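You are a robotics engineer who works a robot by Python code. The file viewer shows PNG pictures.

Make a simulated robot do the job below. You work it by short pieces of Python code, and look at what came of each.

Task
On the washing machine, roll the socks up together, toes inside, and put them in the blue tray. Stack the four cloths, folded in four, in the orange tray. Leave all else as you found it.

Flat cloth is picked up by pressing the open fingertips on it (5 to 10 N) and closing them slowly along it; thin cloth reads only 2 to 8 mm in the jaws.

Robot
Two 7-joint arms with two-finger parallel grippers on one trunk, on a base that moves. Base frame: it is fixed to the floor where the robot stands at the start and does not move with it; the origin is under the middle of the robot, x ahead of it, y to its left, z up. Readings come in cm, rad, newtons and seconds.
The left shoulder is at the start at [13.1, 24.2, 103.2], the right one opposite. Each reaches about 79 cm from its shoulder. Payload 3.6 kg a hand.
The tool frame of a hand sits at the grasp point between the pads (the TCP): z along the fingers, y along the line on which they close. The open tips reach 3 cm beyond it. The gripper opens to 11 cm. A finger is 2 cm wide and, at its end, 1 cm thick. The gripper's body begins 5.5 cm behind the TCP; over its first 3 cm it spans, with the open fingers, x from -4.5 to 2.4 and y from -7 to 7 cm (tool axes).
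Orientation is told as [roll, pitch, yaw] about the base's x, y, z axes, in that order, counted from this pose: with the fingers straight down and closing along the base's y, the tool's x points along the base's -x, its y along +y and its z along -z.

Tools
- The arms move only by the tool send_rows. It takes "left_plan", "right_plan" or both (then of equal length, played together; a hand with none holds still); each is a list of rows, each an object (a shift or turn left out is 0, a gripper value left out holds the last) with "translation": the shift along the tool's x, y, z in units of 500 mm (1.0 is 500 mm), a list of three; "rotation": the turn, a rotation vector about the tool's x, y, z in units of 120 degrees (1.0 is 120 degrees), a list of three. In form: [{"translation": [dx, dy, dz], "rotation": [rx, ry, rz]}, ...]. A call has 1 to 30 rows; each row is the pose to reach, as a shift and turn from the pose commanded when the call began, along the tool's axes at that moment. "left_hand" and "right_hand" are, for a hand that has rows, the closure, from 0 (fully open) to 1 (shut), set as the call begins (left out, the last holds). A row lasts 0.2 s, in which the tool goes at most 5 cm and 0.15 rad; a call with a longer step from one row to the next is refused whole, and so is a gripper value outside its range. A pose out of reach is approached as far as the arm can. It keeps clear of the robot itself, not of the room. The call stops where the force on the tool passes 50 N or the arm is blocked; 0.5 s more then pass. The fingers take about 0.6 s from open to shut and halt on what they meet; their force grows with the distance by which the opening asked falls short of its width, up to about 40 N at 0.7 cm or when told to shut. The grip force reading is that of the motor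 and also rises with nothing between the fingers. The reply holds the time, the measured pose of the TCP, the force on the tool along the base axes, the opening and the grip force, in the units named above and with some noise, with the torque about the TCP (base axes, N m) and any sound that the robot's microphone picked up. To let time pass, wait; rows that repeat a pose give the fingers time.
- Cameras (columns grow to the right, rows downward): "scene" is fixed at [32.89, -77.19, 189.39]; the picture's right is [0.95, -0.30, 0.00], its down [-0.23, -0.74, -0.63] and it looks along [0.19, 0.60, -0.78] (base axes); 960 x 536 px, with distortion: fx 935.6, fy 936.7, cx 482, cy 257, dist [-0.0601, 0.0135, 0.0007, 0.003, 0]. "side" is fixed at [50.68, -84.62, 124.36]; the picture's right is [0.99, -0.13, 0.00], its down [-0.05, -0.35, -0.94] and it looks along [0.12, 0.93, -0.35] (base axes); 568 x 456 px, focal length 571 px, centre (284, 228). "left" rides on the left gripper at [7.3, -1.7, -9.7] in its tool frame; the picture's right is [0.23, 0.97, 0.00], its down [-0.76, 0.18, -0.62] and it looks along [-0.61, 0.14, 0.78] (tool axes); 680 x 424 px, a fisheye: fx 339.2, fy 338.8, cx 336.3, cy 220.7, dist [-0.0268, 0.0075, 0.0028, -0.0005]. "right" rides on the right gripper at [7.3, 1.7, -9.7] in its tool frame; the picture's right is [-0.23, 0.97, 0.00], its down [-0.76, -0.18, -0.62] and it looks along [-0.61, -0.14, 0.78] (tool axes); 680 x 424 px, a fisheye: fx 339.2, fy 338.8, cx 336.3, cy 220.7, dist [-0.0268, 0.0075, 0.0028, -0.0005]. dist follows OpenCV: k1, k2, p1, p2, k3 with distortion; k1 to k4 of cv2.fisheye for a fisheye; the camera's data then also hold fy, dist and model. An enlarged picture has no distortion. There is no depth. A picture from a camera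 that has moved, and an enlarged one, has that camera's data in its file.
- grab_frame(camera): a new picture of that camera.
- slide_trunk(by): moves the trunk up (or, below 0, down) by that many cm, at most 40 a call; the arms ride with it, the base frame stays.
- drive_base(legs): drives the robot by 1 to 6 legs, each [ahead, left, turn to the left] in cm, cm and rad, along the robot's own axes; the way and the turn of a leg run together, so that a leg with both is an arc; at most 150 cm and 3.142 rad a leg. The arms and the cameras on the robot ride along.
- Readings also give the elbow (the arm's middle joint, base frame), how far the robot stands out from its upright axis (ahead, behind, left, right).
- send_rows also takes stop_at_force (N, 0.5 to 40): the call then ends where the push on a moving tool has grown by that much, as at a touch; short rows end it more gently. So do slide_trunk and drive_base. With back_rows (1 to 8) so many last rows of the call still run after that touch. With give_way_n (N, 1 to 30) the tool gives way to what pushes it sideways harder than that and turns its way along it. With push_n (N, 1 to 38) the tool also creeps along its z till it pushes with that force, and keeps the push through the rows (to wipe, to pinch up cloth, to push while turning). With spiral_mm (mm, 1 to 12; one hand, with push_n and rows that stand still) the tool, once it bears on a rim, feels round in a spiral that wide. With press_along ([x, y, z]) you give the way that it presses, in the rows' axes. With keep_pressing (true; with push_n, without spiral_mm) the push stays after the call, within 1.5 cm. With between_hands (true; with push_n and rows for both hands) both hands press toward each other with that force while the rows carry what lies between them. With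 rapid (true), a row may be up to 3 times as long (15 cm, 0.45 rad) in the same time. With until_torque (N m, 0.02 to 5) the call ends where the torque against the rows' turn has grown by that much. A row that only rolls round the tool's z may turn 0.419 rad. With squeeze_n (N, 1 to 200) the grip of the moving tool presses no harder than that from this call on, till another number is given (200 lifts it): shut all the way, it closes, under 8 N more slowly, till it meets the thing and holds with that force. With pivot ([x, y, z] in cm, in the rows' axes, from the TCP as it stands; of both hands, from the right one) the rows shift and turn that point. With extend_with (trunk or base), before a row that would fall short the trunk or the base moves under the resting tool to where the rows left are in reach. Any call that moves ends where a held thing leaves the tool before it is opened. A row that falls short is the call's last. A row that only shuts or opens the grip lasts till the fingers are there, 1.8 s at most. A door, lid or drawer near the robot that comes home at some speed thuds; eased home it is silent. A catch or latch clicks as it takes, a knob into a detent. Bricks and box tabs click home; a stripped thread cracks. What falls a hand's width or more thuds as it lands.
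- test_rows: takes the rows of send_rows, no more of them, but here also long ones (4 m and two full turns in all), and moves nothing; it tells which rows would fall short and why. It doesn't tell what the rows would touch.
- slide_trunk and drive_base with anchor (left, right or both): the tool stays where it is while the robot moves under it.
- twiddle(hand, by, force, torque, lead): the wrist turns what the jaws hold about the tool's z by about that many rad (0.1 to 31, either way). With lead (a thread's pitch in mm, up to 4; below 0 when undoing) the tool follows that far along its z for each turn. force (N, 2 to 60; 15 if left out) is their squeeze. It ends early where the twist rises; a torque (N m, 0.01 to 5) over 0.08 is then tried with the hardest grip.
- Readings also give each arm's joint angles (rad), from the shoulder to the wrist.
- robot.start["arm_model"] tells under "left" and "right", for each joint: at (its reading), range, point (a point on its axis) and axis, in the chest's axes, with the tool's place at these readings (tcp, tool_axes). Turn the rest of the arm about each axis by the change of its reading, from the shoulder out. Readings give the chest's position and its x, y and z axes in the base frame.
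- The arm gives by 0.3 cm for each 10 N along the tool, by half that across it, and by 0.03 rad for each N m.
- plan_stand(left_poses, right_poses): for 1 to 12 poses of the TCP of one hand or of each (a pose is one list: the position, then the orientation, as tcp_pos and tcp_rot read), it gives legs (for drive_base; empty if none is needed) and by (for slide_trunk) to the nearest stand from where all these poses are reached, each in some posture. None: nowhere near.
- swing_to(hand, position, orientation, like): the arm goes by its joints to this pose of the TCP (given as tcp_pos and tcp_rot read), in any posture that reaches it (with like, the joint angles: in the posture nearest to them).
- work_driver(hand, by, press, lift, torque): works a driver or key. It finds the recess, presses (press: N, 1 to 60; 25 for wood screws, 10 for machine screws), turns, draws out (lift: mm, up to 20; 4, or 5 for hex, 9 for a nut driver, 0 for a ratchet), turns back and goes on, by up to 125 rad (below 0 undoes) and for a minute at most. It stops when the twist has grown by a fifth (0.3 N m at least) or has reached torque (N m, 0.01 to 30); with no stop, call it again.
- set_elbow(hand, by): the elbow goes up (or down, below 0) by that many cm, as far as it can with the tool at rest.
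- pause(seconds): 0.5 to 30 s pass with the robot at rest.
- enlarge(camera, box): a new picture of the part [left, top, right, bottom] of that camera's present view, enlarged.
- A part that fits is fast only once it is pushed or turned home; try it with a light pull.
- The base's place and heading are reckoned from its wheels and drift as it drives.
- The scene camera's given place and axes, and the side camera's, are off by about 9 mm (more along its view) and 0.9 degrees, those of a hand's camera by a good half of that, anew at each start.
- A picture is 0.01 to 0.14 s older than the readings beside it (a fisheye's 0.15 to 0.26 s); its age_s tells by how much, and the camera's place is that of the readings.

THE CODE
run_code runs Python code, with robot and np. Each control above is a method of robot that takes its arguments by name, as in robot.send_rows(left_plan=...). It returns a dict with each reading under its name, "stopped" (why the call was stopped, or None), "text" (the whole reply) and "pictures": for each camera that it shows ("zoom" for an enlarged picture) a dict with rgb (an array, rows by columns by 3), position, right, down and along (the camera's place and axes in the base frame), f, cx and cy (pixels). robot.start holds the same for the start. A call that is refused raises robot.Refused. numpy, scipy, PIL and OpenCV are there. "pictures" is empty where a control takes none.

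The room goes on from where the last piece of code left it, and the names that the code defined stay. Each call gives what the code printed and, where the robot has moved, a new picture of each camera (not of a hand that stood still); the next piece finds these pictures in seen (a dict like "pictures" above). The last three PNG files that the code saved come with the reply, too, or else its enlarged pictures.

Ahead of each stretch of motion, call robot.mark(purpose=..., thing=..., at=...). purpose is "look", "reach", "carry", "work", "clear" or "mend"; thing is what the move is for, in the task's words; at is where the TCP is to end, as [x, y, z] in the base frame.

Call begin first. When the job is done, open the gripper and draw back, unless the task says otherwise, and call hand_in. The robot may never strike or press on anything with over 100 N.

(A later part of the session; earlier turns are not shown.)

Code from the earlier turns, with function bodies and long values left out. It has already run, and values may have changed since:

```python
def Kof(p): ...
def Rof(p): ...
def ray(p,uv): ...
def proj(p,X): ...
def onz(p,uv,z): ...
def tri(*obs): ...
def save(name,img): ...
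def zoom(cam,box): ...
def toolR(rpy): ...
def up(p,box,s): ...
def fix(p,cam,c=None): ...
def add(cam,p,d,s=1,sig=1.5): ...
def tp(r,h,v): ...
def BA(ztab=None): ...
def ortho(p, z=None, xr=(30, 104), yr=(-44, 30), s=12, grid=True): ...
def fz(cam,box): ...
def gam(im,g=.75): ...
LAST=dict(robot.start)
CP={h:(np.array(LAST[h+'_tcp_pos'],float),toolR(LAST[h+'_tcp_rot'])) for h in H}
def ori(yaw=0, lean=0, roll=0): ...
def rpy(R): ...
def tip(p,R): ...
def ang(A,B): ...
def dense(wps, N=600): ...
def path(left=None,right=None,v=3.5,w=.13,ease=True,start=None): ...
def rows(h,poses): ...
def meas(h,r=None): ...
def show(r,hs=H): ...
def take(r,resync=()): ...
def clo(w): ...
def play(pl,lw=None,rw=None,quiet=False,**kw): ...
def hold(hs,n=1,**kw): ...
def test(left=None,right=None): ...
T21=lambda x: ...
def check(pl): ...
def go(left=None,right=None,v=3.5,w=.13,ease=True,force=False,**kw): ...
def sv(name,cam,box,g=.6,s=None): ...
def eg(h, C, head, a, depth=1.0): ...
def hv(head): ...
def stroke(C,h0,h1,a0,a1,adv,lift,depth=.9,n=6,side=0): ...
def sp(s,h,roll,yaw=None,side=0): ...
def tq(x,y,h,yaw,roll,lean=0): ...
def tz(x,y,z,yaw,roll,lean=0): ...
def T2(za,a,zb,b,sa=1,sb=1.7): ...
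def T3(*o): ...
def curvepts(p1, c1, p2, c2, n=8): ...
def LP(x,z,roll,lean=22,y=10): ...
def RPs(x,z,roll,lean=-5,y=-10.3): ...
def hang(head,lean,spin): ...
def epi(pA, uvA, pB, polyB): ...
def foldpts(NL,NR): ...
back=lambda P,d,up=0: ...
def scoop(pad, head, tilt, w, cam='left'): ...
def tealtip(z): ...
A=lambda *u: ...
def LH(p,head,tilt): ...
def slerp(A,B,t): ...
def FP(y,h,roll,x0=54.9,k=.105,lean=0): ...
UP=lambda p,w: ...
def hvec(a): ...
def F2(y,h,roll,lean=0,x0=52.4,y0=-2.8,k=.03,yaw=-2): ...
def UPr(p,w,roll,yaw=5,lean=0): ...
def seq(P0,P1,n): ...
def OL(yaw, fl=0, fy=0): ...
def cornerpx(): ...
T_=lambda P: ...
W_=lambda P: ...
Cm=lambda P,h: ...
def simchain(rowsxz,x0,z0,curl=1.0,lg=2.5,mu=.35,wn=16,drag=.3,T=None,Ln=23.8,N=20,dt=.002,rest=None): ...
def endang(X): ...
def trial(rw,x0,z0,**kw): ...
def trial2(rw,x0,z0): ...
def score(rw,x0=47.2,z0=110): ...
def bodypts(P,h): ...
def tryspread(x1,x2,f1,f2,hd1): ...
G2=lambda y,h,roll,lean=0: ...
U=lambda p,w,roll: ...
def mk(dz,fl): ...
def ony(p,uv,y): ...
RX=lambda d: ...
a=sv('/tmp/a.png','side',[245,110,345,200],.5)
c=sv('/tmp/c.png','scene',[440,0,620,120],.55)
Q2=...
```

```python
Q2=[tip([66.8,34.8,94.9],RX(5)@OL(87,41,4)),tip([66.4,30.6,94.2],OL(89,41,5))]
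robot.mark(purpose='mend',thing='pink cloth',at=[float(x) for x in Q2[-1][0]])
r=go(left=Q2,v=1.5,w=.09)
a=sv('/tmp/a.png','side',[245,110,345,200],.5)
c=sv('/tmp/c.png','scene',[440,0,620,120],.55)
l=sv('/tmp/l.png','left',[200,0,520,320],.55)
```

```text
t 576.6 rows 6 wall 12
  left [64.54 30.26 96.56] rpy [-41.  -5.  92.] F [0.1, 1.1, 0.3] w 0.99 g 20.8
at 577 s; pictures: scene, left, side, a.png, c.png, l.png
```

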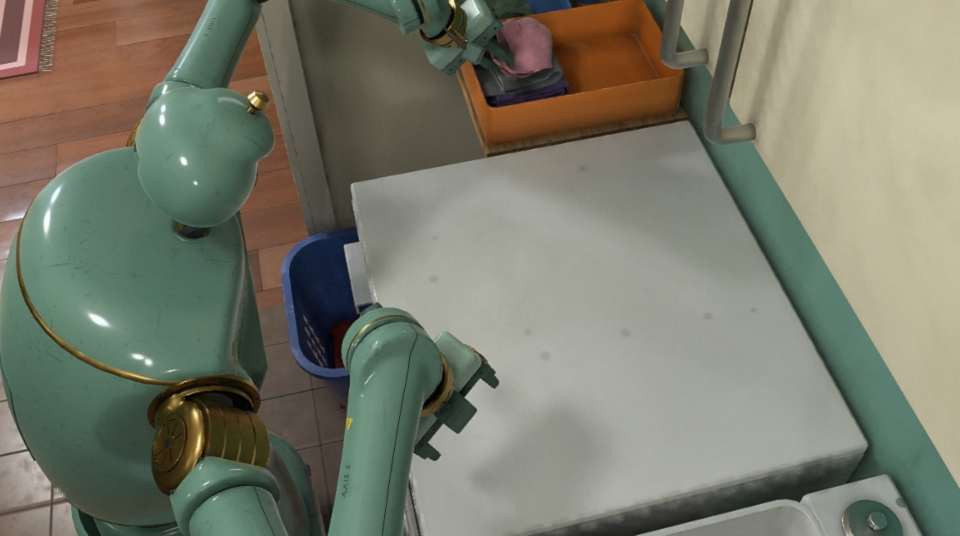

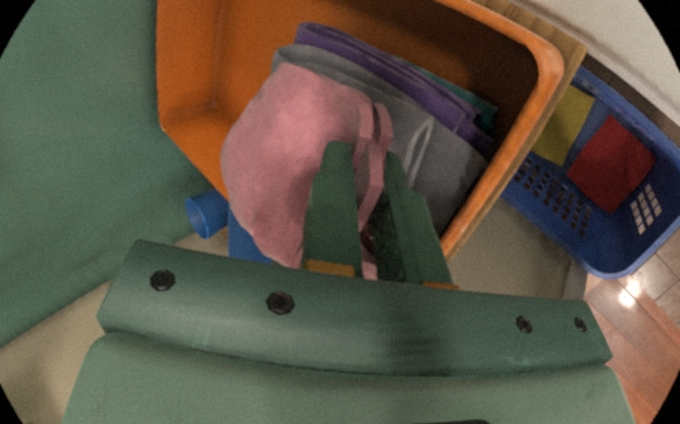

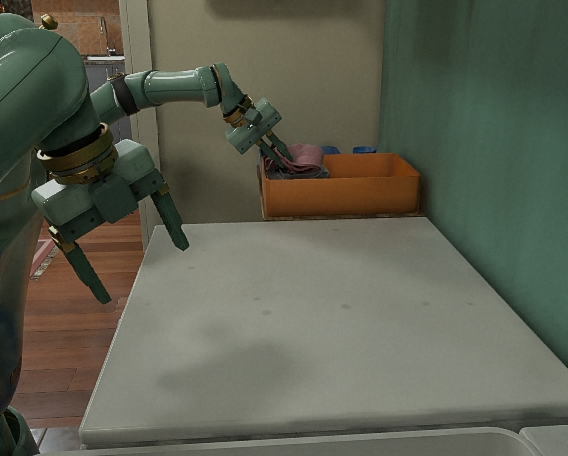

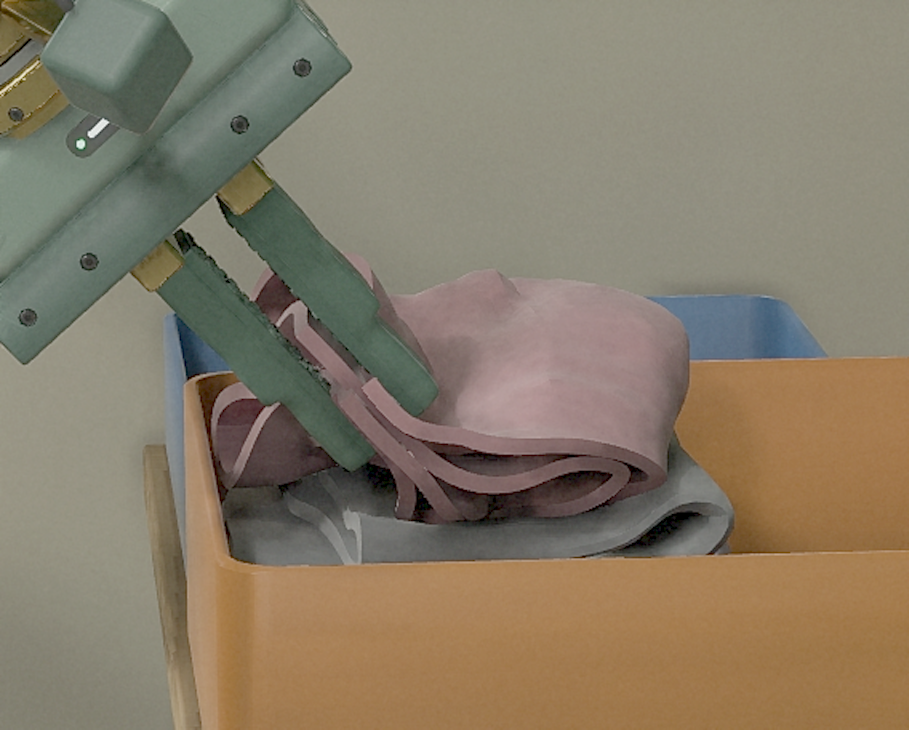

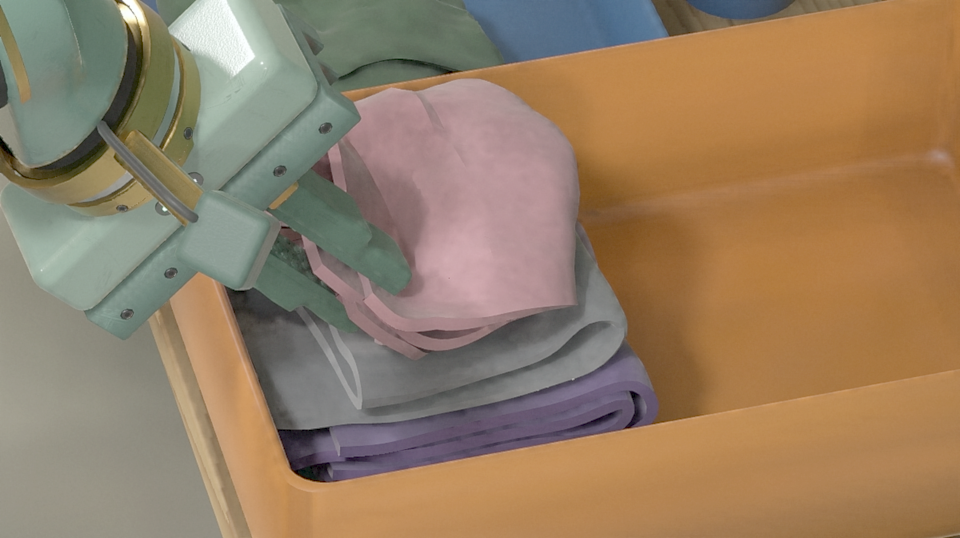

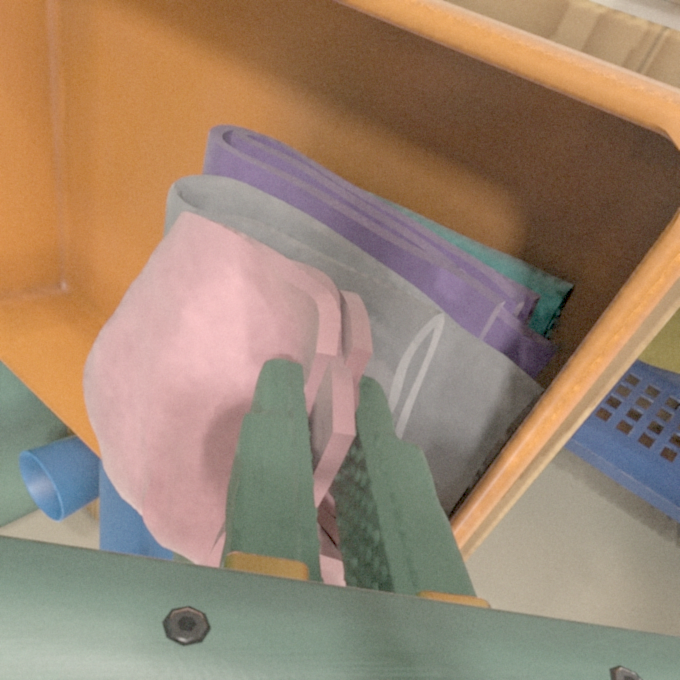

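```python
print('tips',T_(meas('left')))
print('fold near',tri((a,(666/1.6,480/1.6)),(c,(576,305)),(l,(185,213))))
print('far pucker',tri((a,(492/1.6,270/1.6)),(c,(420,92))))
for z in (91,91.5,92): print('corner',onz(a,(230/1.6,487/1.6),z))
a2=sv('/tmp/a.png','side',[255,135,335,190],.42)
c2=sv('/tmp/c.png','scene',[465,10,565,90],.45)
l2=sv('/tmp/l.png','left',[320,120,480,280],.42)
```

```text
tips [66.5  30.53 94.3 ]
fold near (array([72.96, 28.46, 93.1 ]), array([0.29, 0.26, 0.26]))
far pucker (array([69.89, 37.6 , 96.36]), array([0.07, 0.07]))
corner [[62.42 35.94 91.  ]]
corner [[62.24 34.13 91.5 ]]
corner [[62.07 32.32 92.  ]]
at 577 s; pictures: a.png, c.png, l.png
```

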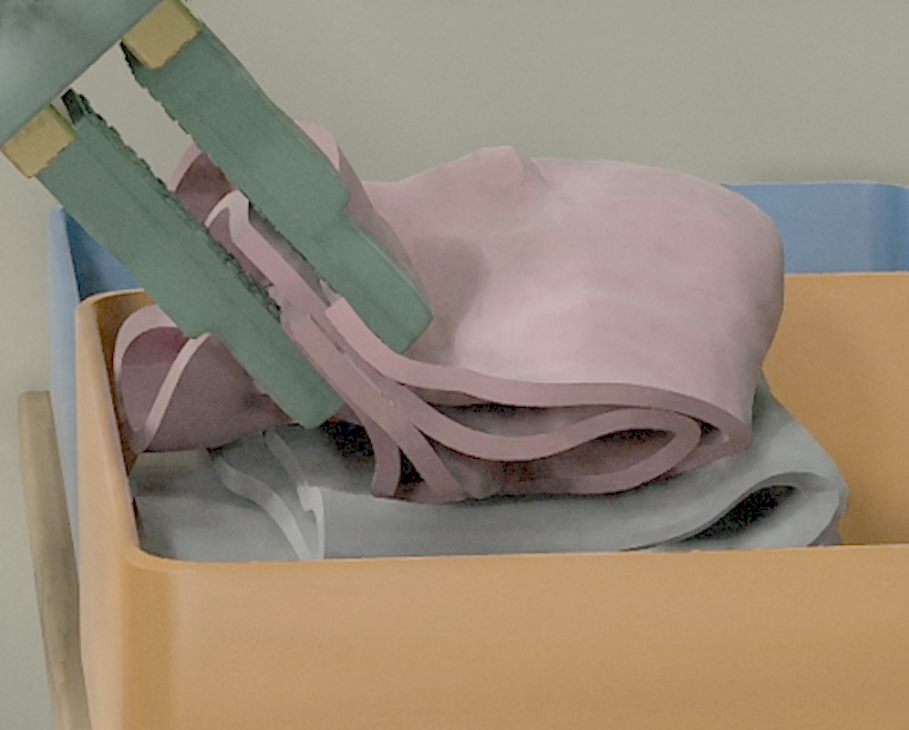

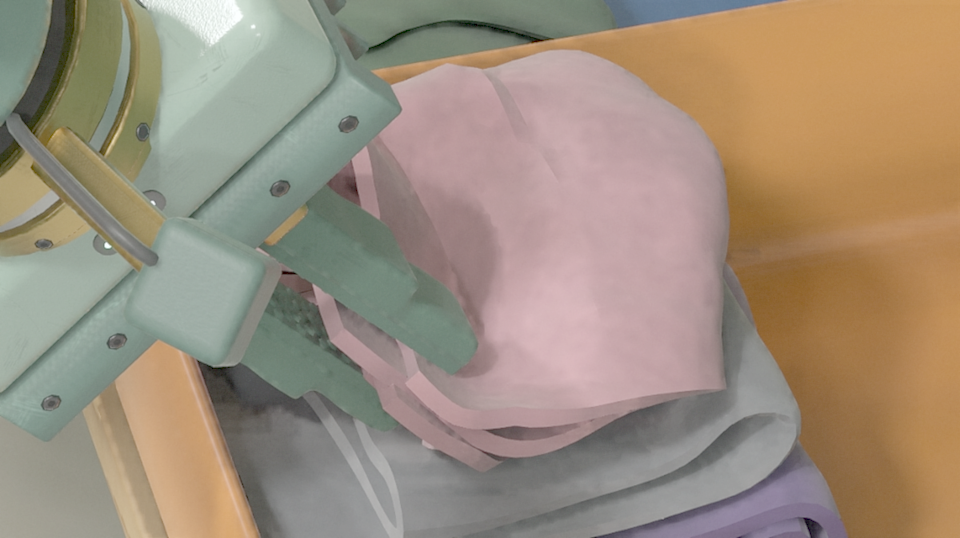

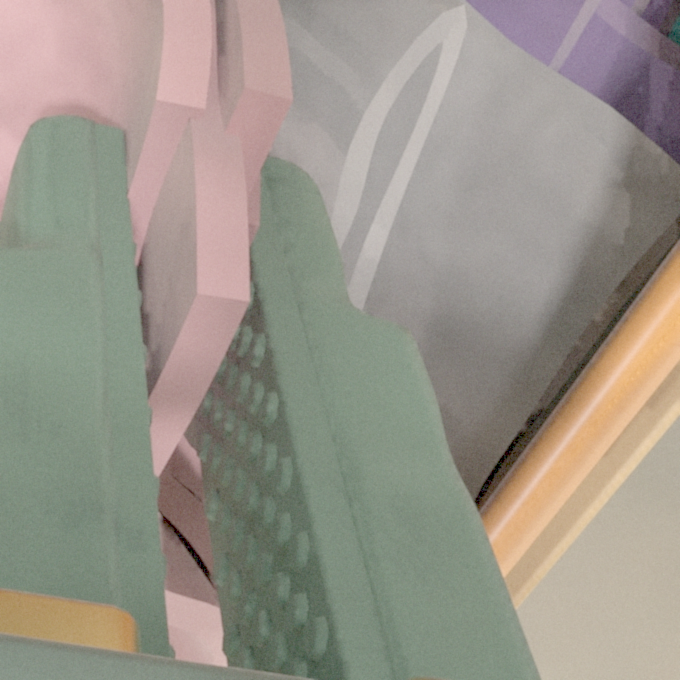

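```python
S1=[tip([66.8,32.0,95.1],OL(89,41,5))]
S2=[tip([67.4,32.6,95.6],OL(89,41,5)),tip([67.6,35,95.7],OL(89,42,5)),tip([67.6,37.3,95.6],OL(89,43,5))]
print(check(path(left=S1+S2+[back(S2[-1],5,.5),tip([56,32,105],OL(65,30,0))],v=1.5,w=.09)))
robot.mark(purpose='mend',thing='pink cloth',at=[float(x) for x in S2[-1][0]])
r=go(left=S1,v=1.5,w=.09,ease=False)
r=go(left=S2,v=1.3,w=.09,lw=5.6,squeeze_n=200)
a=sv('/tmp/a.png','side',[245,110,345,200],.5)
c=sv('/tmp/c.png','scene',[440,0,620,120],.55)
l=sv('/tmp/l.png','left',[200,0,520,320],.55)
```

```text
None
t 577.4 rows 2 wall 5
  left [64.94 31.63 97.49] rpy [-41.  -5.  92.] F [0.1, 0.2, 0.3] w 0.99 g 21.0
t 579.2 rows 6 wall 9
  left [65.68 36.95 98.01] rpy [-43.  -5.  92.] F [-0.3, 0.3, 0.1] w 5.61 g 0.2
at 579 s; pictures: scene, left, side, a.png, c.png, l.png
```

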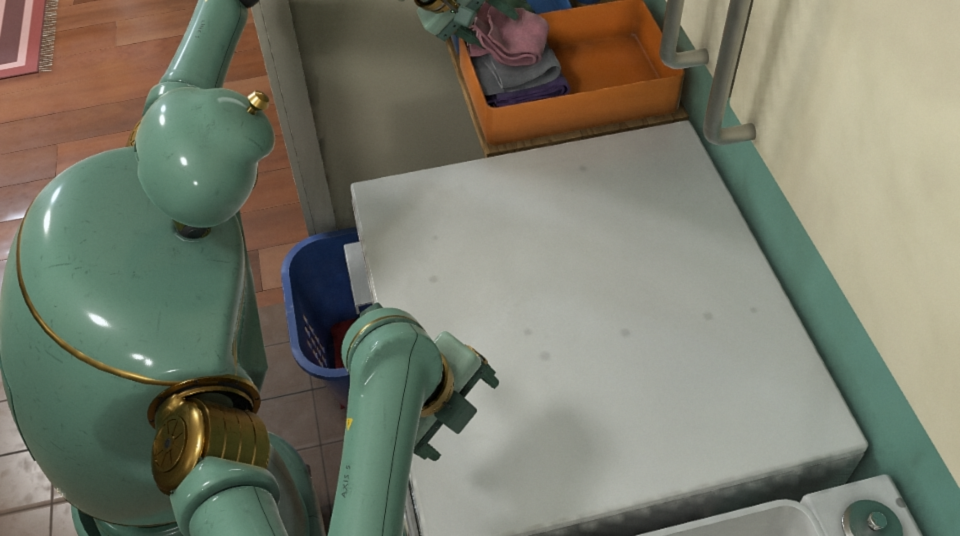

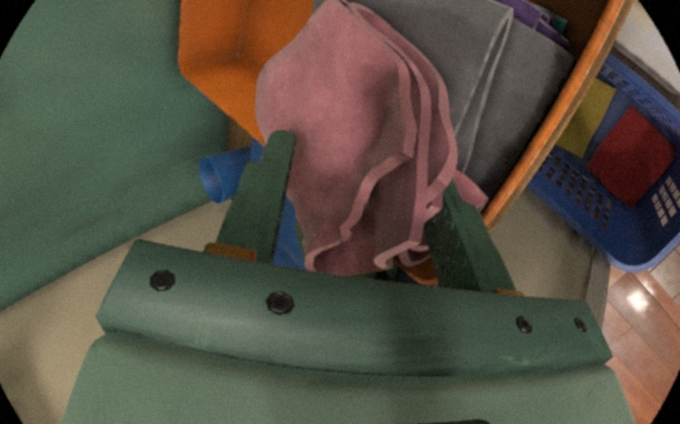

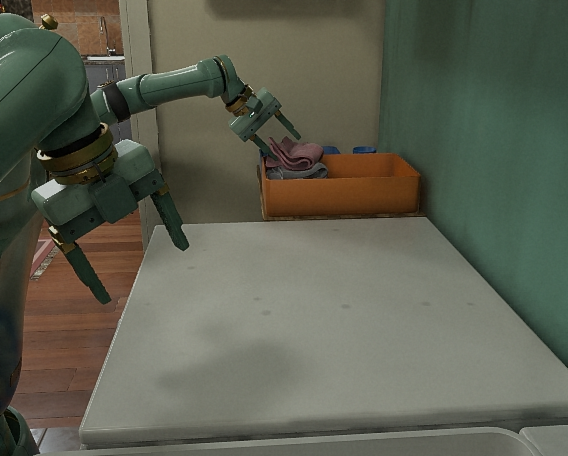

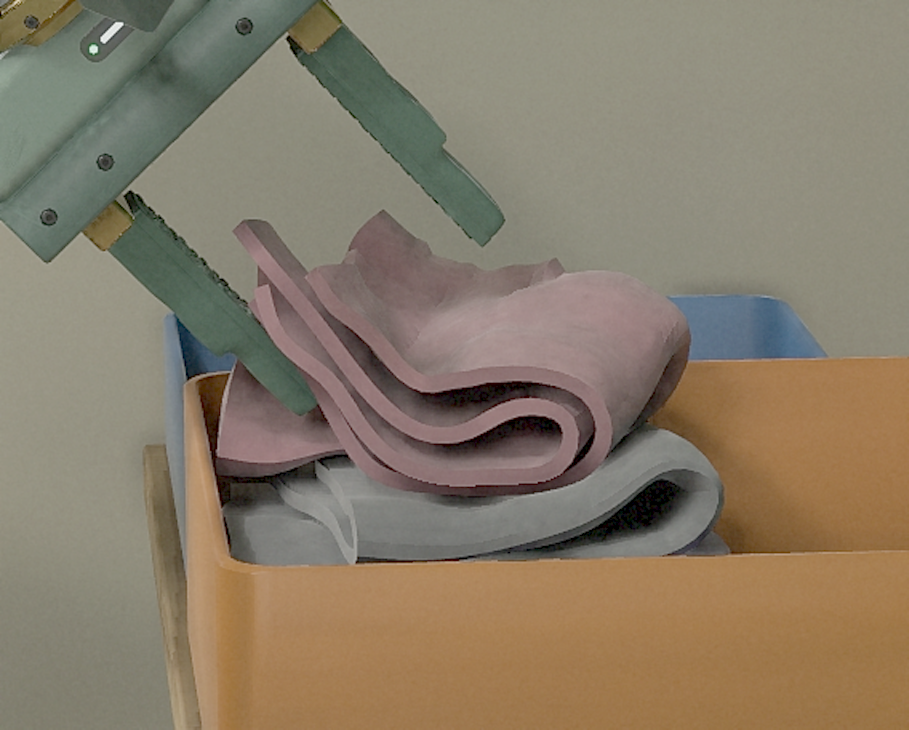

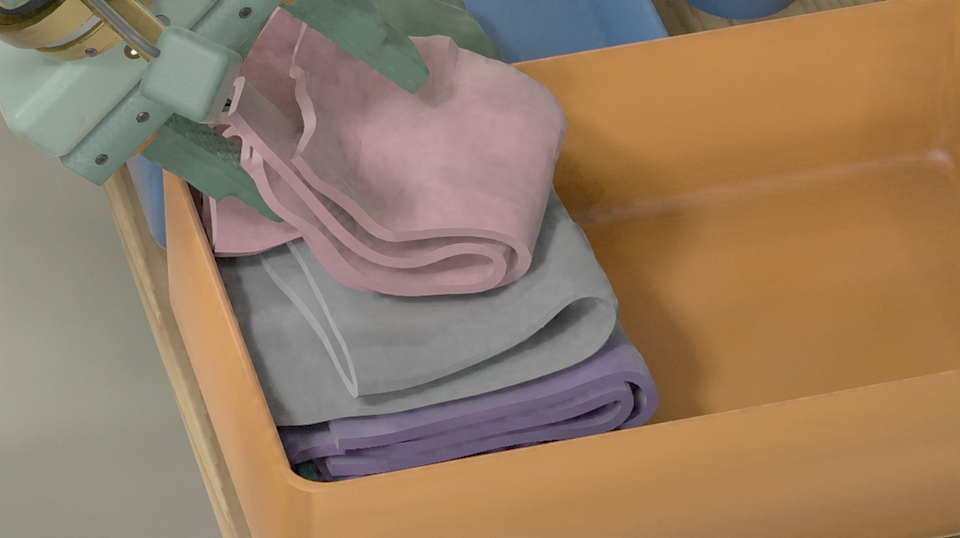

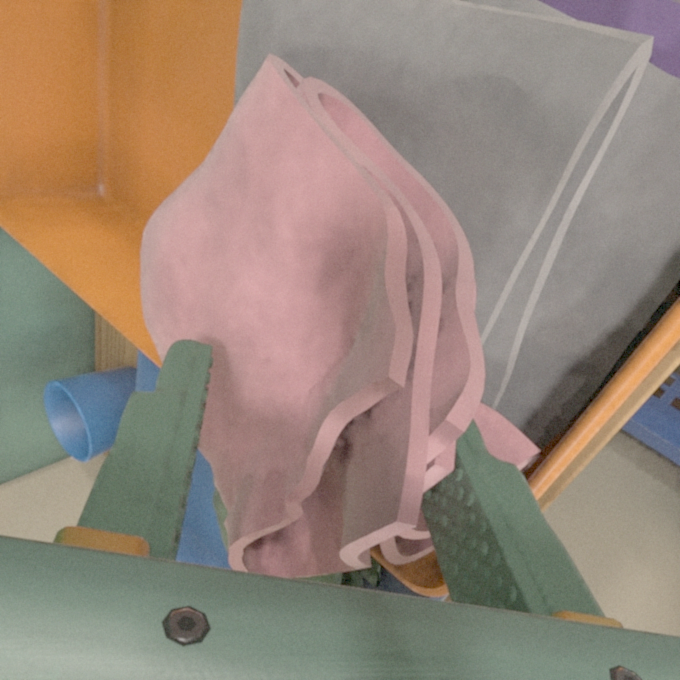

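```python
P=meas('left');T=T_(P)
def loc(X): return np.round(P[1].T@(X-T),2)
print('tips',T)
for n,o in dict(corner=((a,(217/1.6,470/1.6)),(c,(215,251)),(l,(540,452))),
  top=((a,(308/1.6,277/1.6)),(c,(294,160)),(l,(398,382))),
  second=((a,(238/1.6,228/1.6)),(c,(233,115)),(l,(410,522))),
  third=((a,(260/1.6,290/1.6)),(c,(245,160))),
  foldnear=((a,(612/1.6,430/1.6)),(c,(530,255)),(l,(272,57)))).items():
    X,e=tri(*o);print(n,X,e,'tool',loc(X))
a2=sv('/tmp/a.png','side',[258,128,308,178],.45)
c2=sv('/tmp/c.png','scene',[465,5,525,65],.45)
l2=sv('/tmp/l.png','left',[340,130,500,290],.45)
```

```text
tips [67.71 37.21 95.82]
corner [62.5  37.77 91.  ] [0.25 0.18 0.43] tool [-0.4   7.11  0.03]
top [64.63 34.52 97.13] [0.23 0.22 0.45] tool [ 2.45  1.31 -3.28]
second [62.99 36.5  97.97] [0.19 0.18 0.37] tool [ 0.33  1.99 -4.84]
third [63.18 35.96 96.35] [0.13 0.13] tool [ 1.01  2.94 -3.57]
foldnear [72.12 30.89 93.89] [0.39 0.25 0.57] tool [ 6.63 -2.08  3.84]
at 579 s; pictures: a.png, c.png, l.png
```

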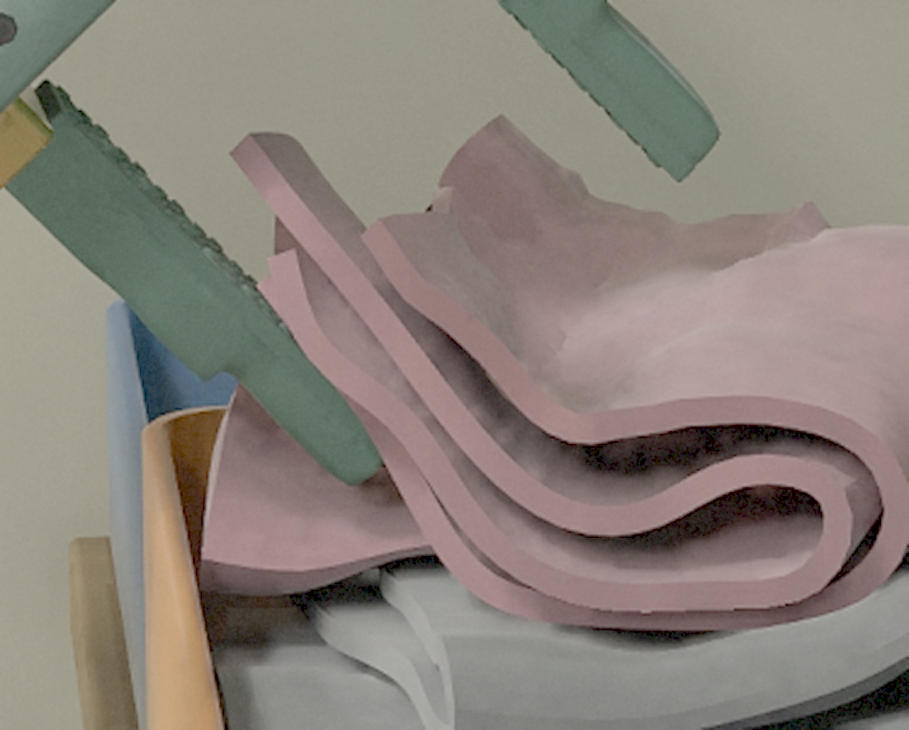

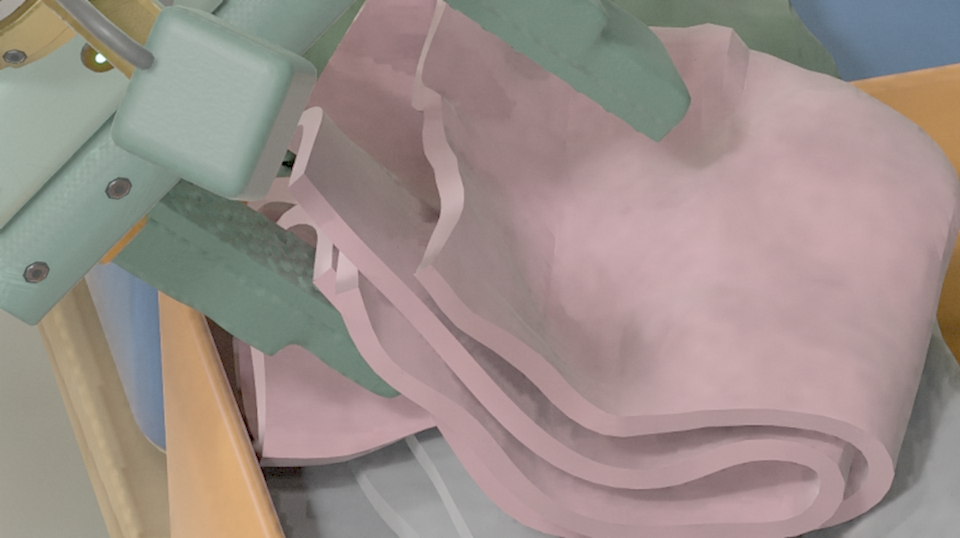

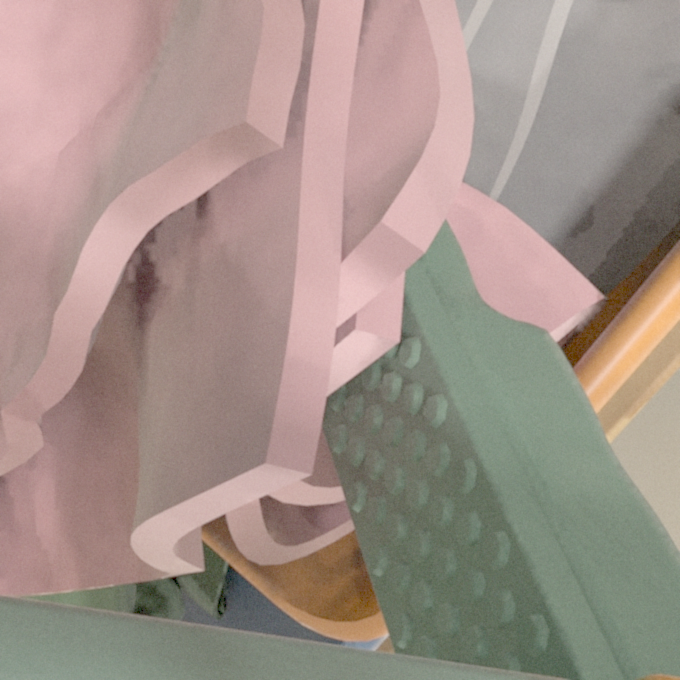

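```python
print(LAST['left_joints'] if 'left_joints' in LAST else [k for k in LAST if 'left' in k])
R0=CP['left'][1]
G=tip(T_(CP['left'])+1.7*R0[:,1],R0); print('G tips',T_(G),R0[:,1])
for phi in (0,10,20):
  for yaw,fl,fy in ((89,38,34),(85,35,30),(89,30,30)):
    Wp=[G,tip([67.2,34.5,97.2],RX(-phi*.7)@OL(yaw,fl,fy*.6)),tip([67.5,31.6,97.2],RX(-phi)@OL(yaw,fl,fy)),tip([67.3,29.8,95.0],RX(-phi*.5)@OL(yaw,fl,fy)),tip([66.9,29.3,93.3],OL(yaw,fl,fy))]
    t=check(path(left=Wp+[back(Wp[-1],5,1)],v=1.5,w=.1)); print(phi,yaw,fl,fy,t and t[:150])
```

```text
['left_tcp_pos', 'left_tcp_rot', 'left_contact_force', 'left_moment', 'left_width', 'left_gripper_force', 'left_joint angles', 'left_elbow', 'trunk travel left (down, up)', "left joints allow a turn about the tool's z of", 'left_mean force', 'left hand out of reach, approached as far as the arm can']
G tips [66.36 37.33 94.44] [-0.73  0.02 -0.68]
0 89 38 34 left hand would fall short: row 6, 7, 8, 9, 10, 11, 12, 13, 14, 15, 16 (row 6: joint 1, 7 at its end (1 is at the shoulder); short by 0.5 cm and 0.035
0 85 35 30 left hand would fall short: row 9, 10, 11, 12, 13, 14, 15, 16 (row 9: joint 1, 3, 7 at its end (1 is at the shoulder); short by 0.9 cm and 0.017 rad; 
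0 89 30 30 left hand would fall short: row 10, 11, 12, 13, 14, 15, 16 (row 10: joint 1, 3, 7 at its end (1 is at the shoulder); short by 0.9 cm and 0.017 rad; an
10 89 38 34 left hand would fall short: row 7, 8, 9, 10, 11, 12, 13, 14, 15, 16 (row 7: joint 1, 7 at its end (1 is at the shoulder); short by 1.4 cm and 0.087 ra
10 85 35 30 left hand would fall short: row 10, 11, 12, 13, 14, 15, 16 (row 10: joint 1, 3, 7 at its end (1 is at the shoulder); short by 0.9 cm and 0.017 rad; an
10 89 30 30 left hand would fall short: row 11, 12, 13, 14, 15, 16 (row 11: joint 3, 7 at its end (1 is at the shoulder); short by 1.3 cm and 0.052 rad; another p
20 89 38 34 left hand would fall short: row 7, 8, 9, 10, 11, 12, 13, 14, 15, 16 (row 7: joint 1, 7 at its end (1 is at the shoulder); short by 0.8 cm and 0.035 ra
20 85 35 30 left hand would fall short: row 10, 11, 12, 13, 14, 15, 16 (row 10: joint 1, 3, 7 at its end (1 is at the shoulder); short by 0.5 cm and 0.017 rad; an
20 89 30 30 left hand would fall short: row 11, 12, 13, 14, 15, 16 (row 11: joint 3, 7 at its end (1 is at the shoulder); short by 0.8 cm and 0.052 rad; another p
at 579 s; pictures: scene, side
```

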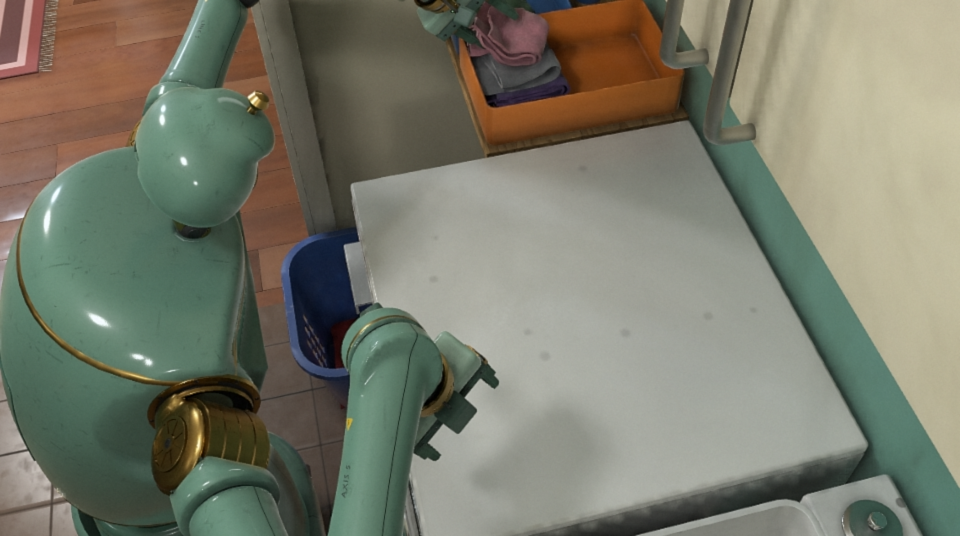

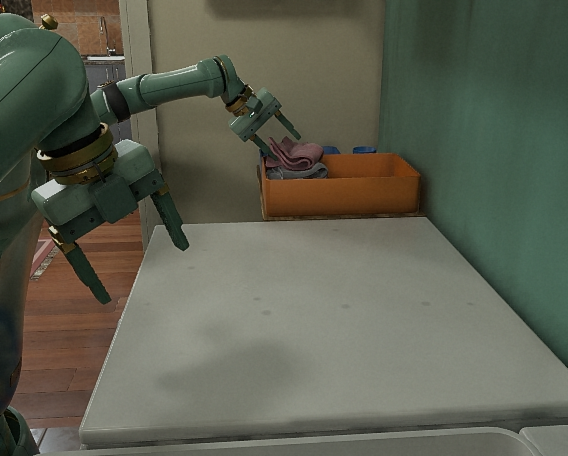

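```python
print(LAST['left_joint angles'],LAST["left joints allow a turn about the tool's z of"])
G=tip([66.5,34.0,94.7],OL(87,41,-3))
for yaw,fl,fy in ((85,36,15),(80,36,15),(75,36,18),(80,30,15),(80,36,8),(72,36,25)):
  for phi in (10,):
    Wp=[G,tip([67.4,31.6,97.0],RX(-phi)@OL(yaw,fl,fy)),tip([67.3,29.6,95.0],RX(-phi*.5)@OL(yaw,fl,fy)),tip([66.9,28.9,93.3],OL(yaw,fl,fy))]
    t=check(path(left=Wp+[back(Wp[-1],5,1)],v=1.5,w=.1)); print(phi,yaw,fl,fy,t and t[:150])
```

```text
[2.484, 1.133, -1.78, 1.826, 1.731, -1.496, 2.747] [5.76, -0.175]
10 85 36 15 None
10 80 36 15 None
10 75 36 18 None
10 80 30 15 None
10 80 36 8 None
10 72 36 25 None
at 579 s; pictures: scene, side
```

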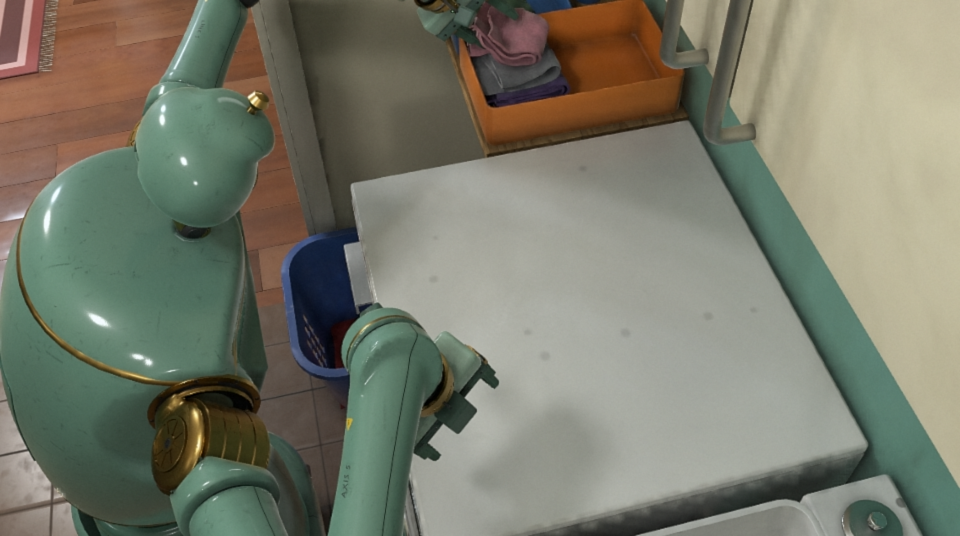

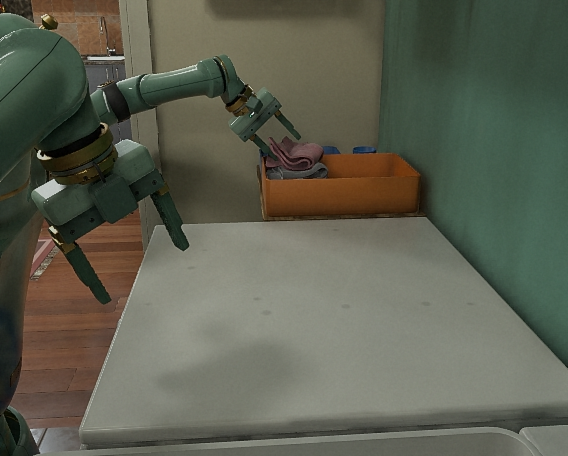

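```python
A=tip([67.8,34.0,95.7],OL(87,42,-3))
robot.mark(purpose='mend',thing='pink cloth',at=[float(x) for x in A[0]])
r=go(left=[A],v=1.3,w=.08)
a=sv('/tmp/a.png','side',[245,110,345,200],.5)
c=sv('/tmp/c.png','scene',[440,0,620,120],.55)
l=sv('/tmp/l.png','left',[200,0,520,320],.55)
```

```text
t 580.6 rows 4 wall 5
  left [65.9  34.08 98.06] rpy [-42.  -0.  86.] F [-0.3, 0.9, 0.1] w 5.61 g 0.2
at 581 s; pictures: scene, left, side, a.png, c.png, l.png
```

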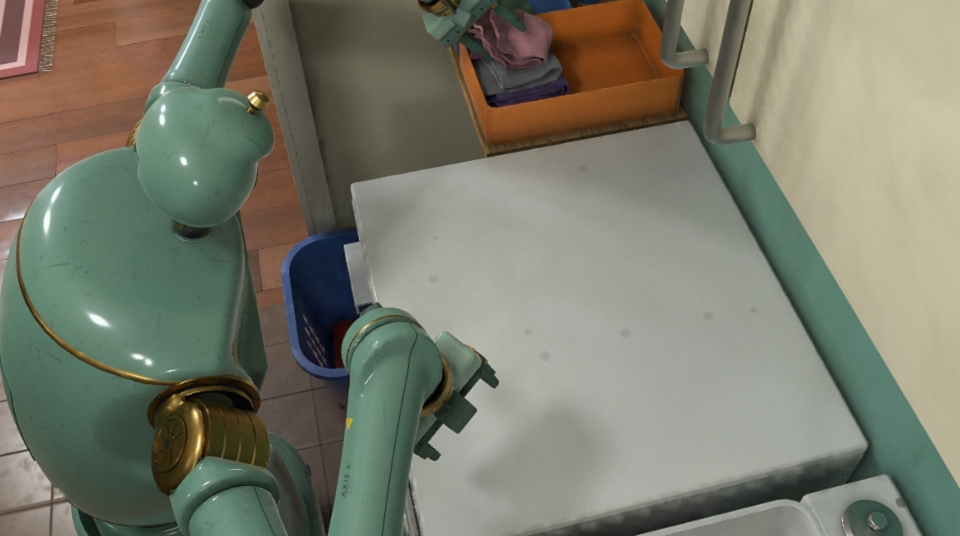

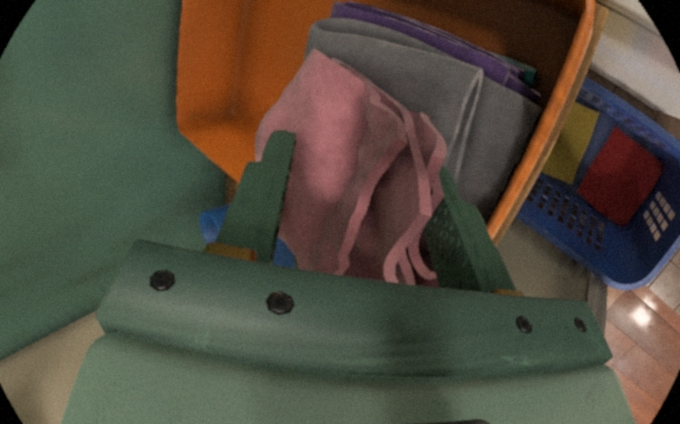

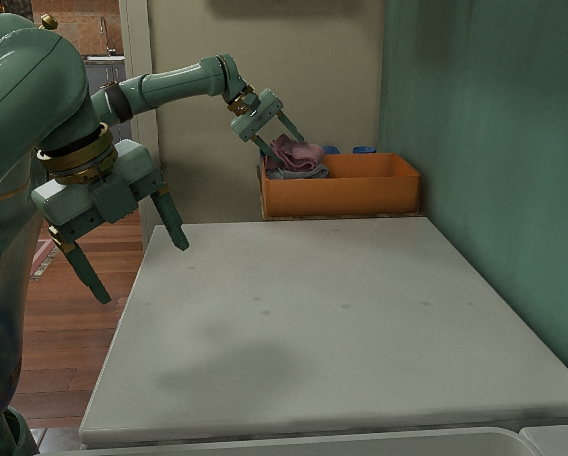

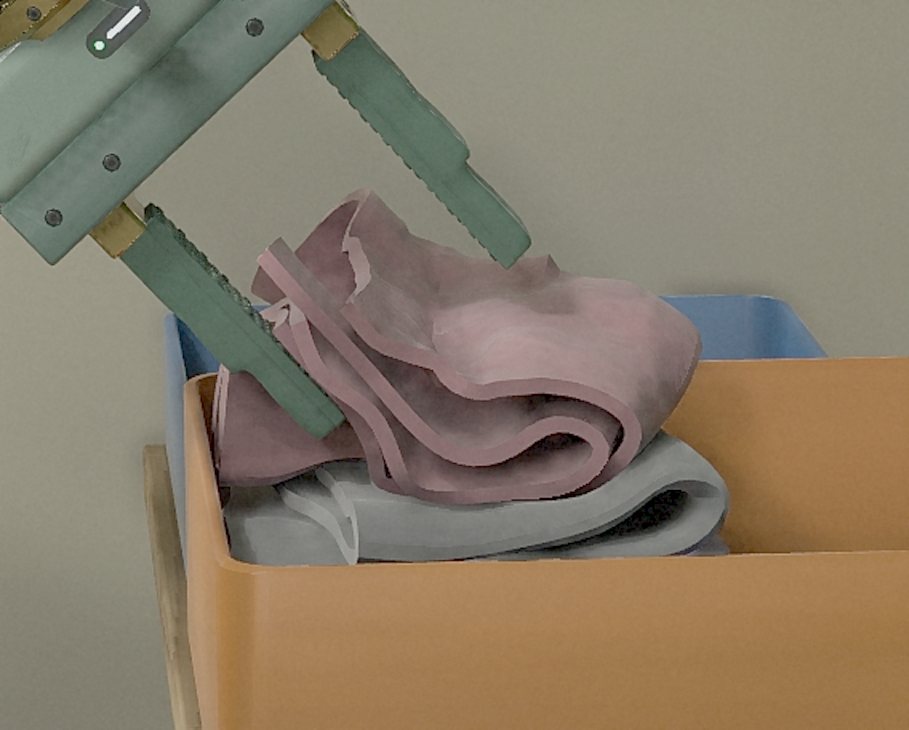

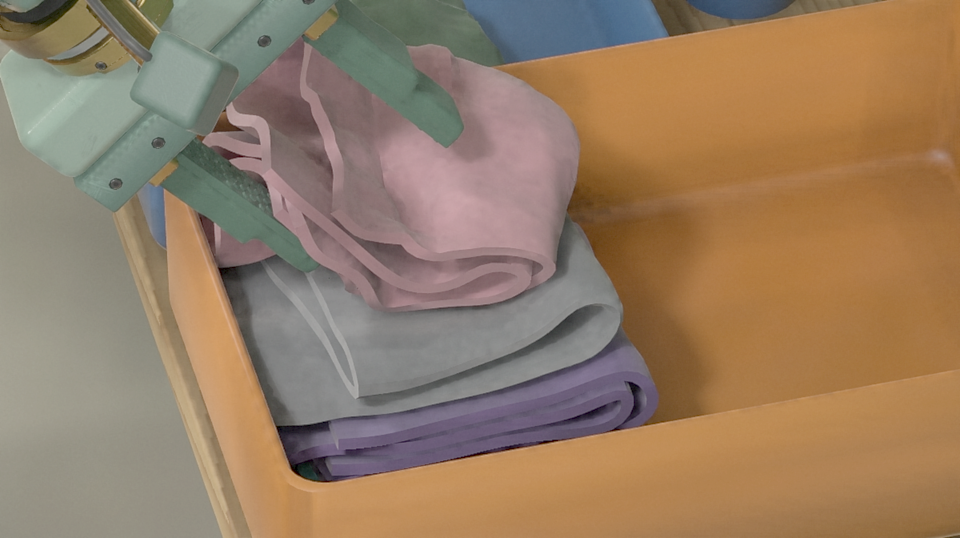

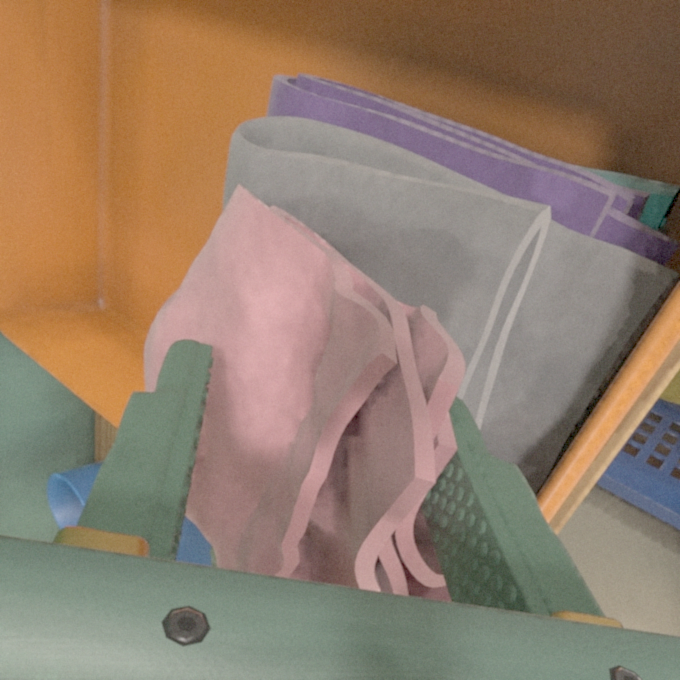

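```python
R0=CP['left'][1];T0=T_(CP['left'])
g=[tip(T0+k*(1.5*R0[:,1]+.6*R0[:,2]),R0) for k in (.3,.65,1,1,1)]
robot.mark(purpose='mend',thing='pink cloth',at=[float(x) for x in g[-1][0]])
r=play({'left':g},lw=0,squeeze_n=22)
if r['left_width']>.85:
    B=[tip([67.4,33.0,96.6],RX(-5)@OL(86,39,3)),tip([67.7,31.0,97.0],RX(-10)@OL(85,36,13))]
    robot.mark(purpose='mend',thing='pink cloth',at=[float(x) for x in B[-1][0]])
    r=go(left=B,v=1.3,w=.09)
a=sv('/tmp/a.png','side',[245,110,345,200],.5)
c=sv('/tmp/c.png','scene',[440,0,620,120],.55)
l=sv('/tmp/l.png','left',[200,0,520,320],.55)
```

```text
t 582.0 rows 5 wall 8
  left [65.18 34.17 96.65] rpy [-42.  -0.  85.] F [-0.1, 0.6, 0.1] w 2.14 g 0.7
t 583.9 rows 6 wall 14
  left [66.07 30.67 99.64] rpy [-36.  -4.  94.] F [-0.1, 0.6, 0.0] w 1.08 g 19.6
at 585 s; pictures: scene, left, side, a.png, c.png, l.png
```

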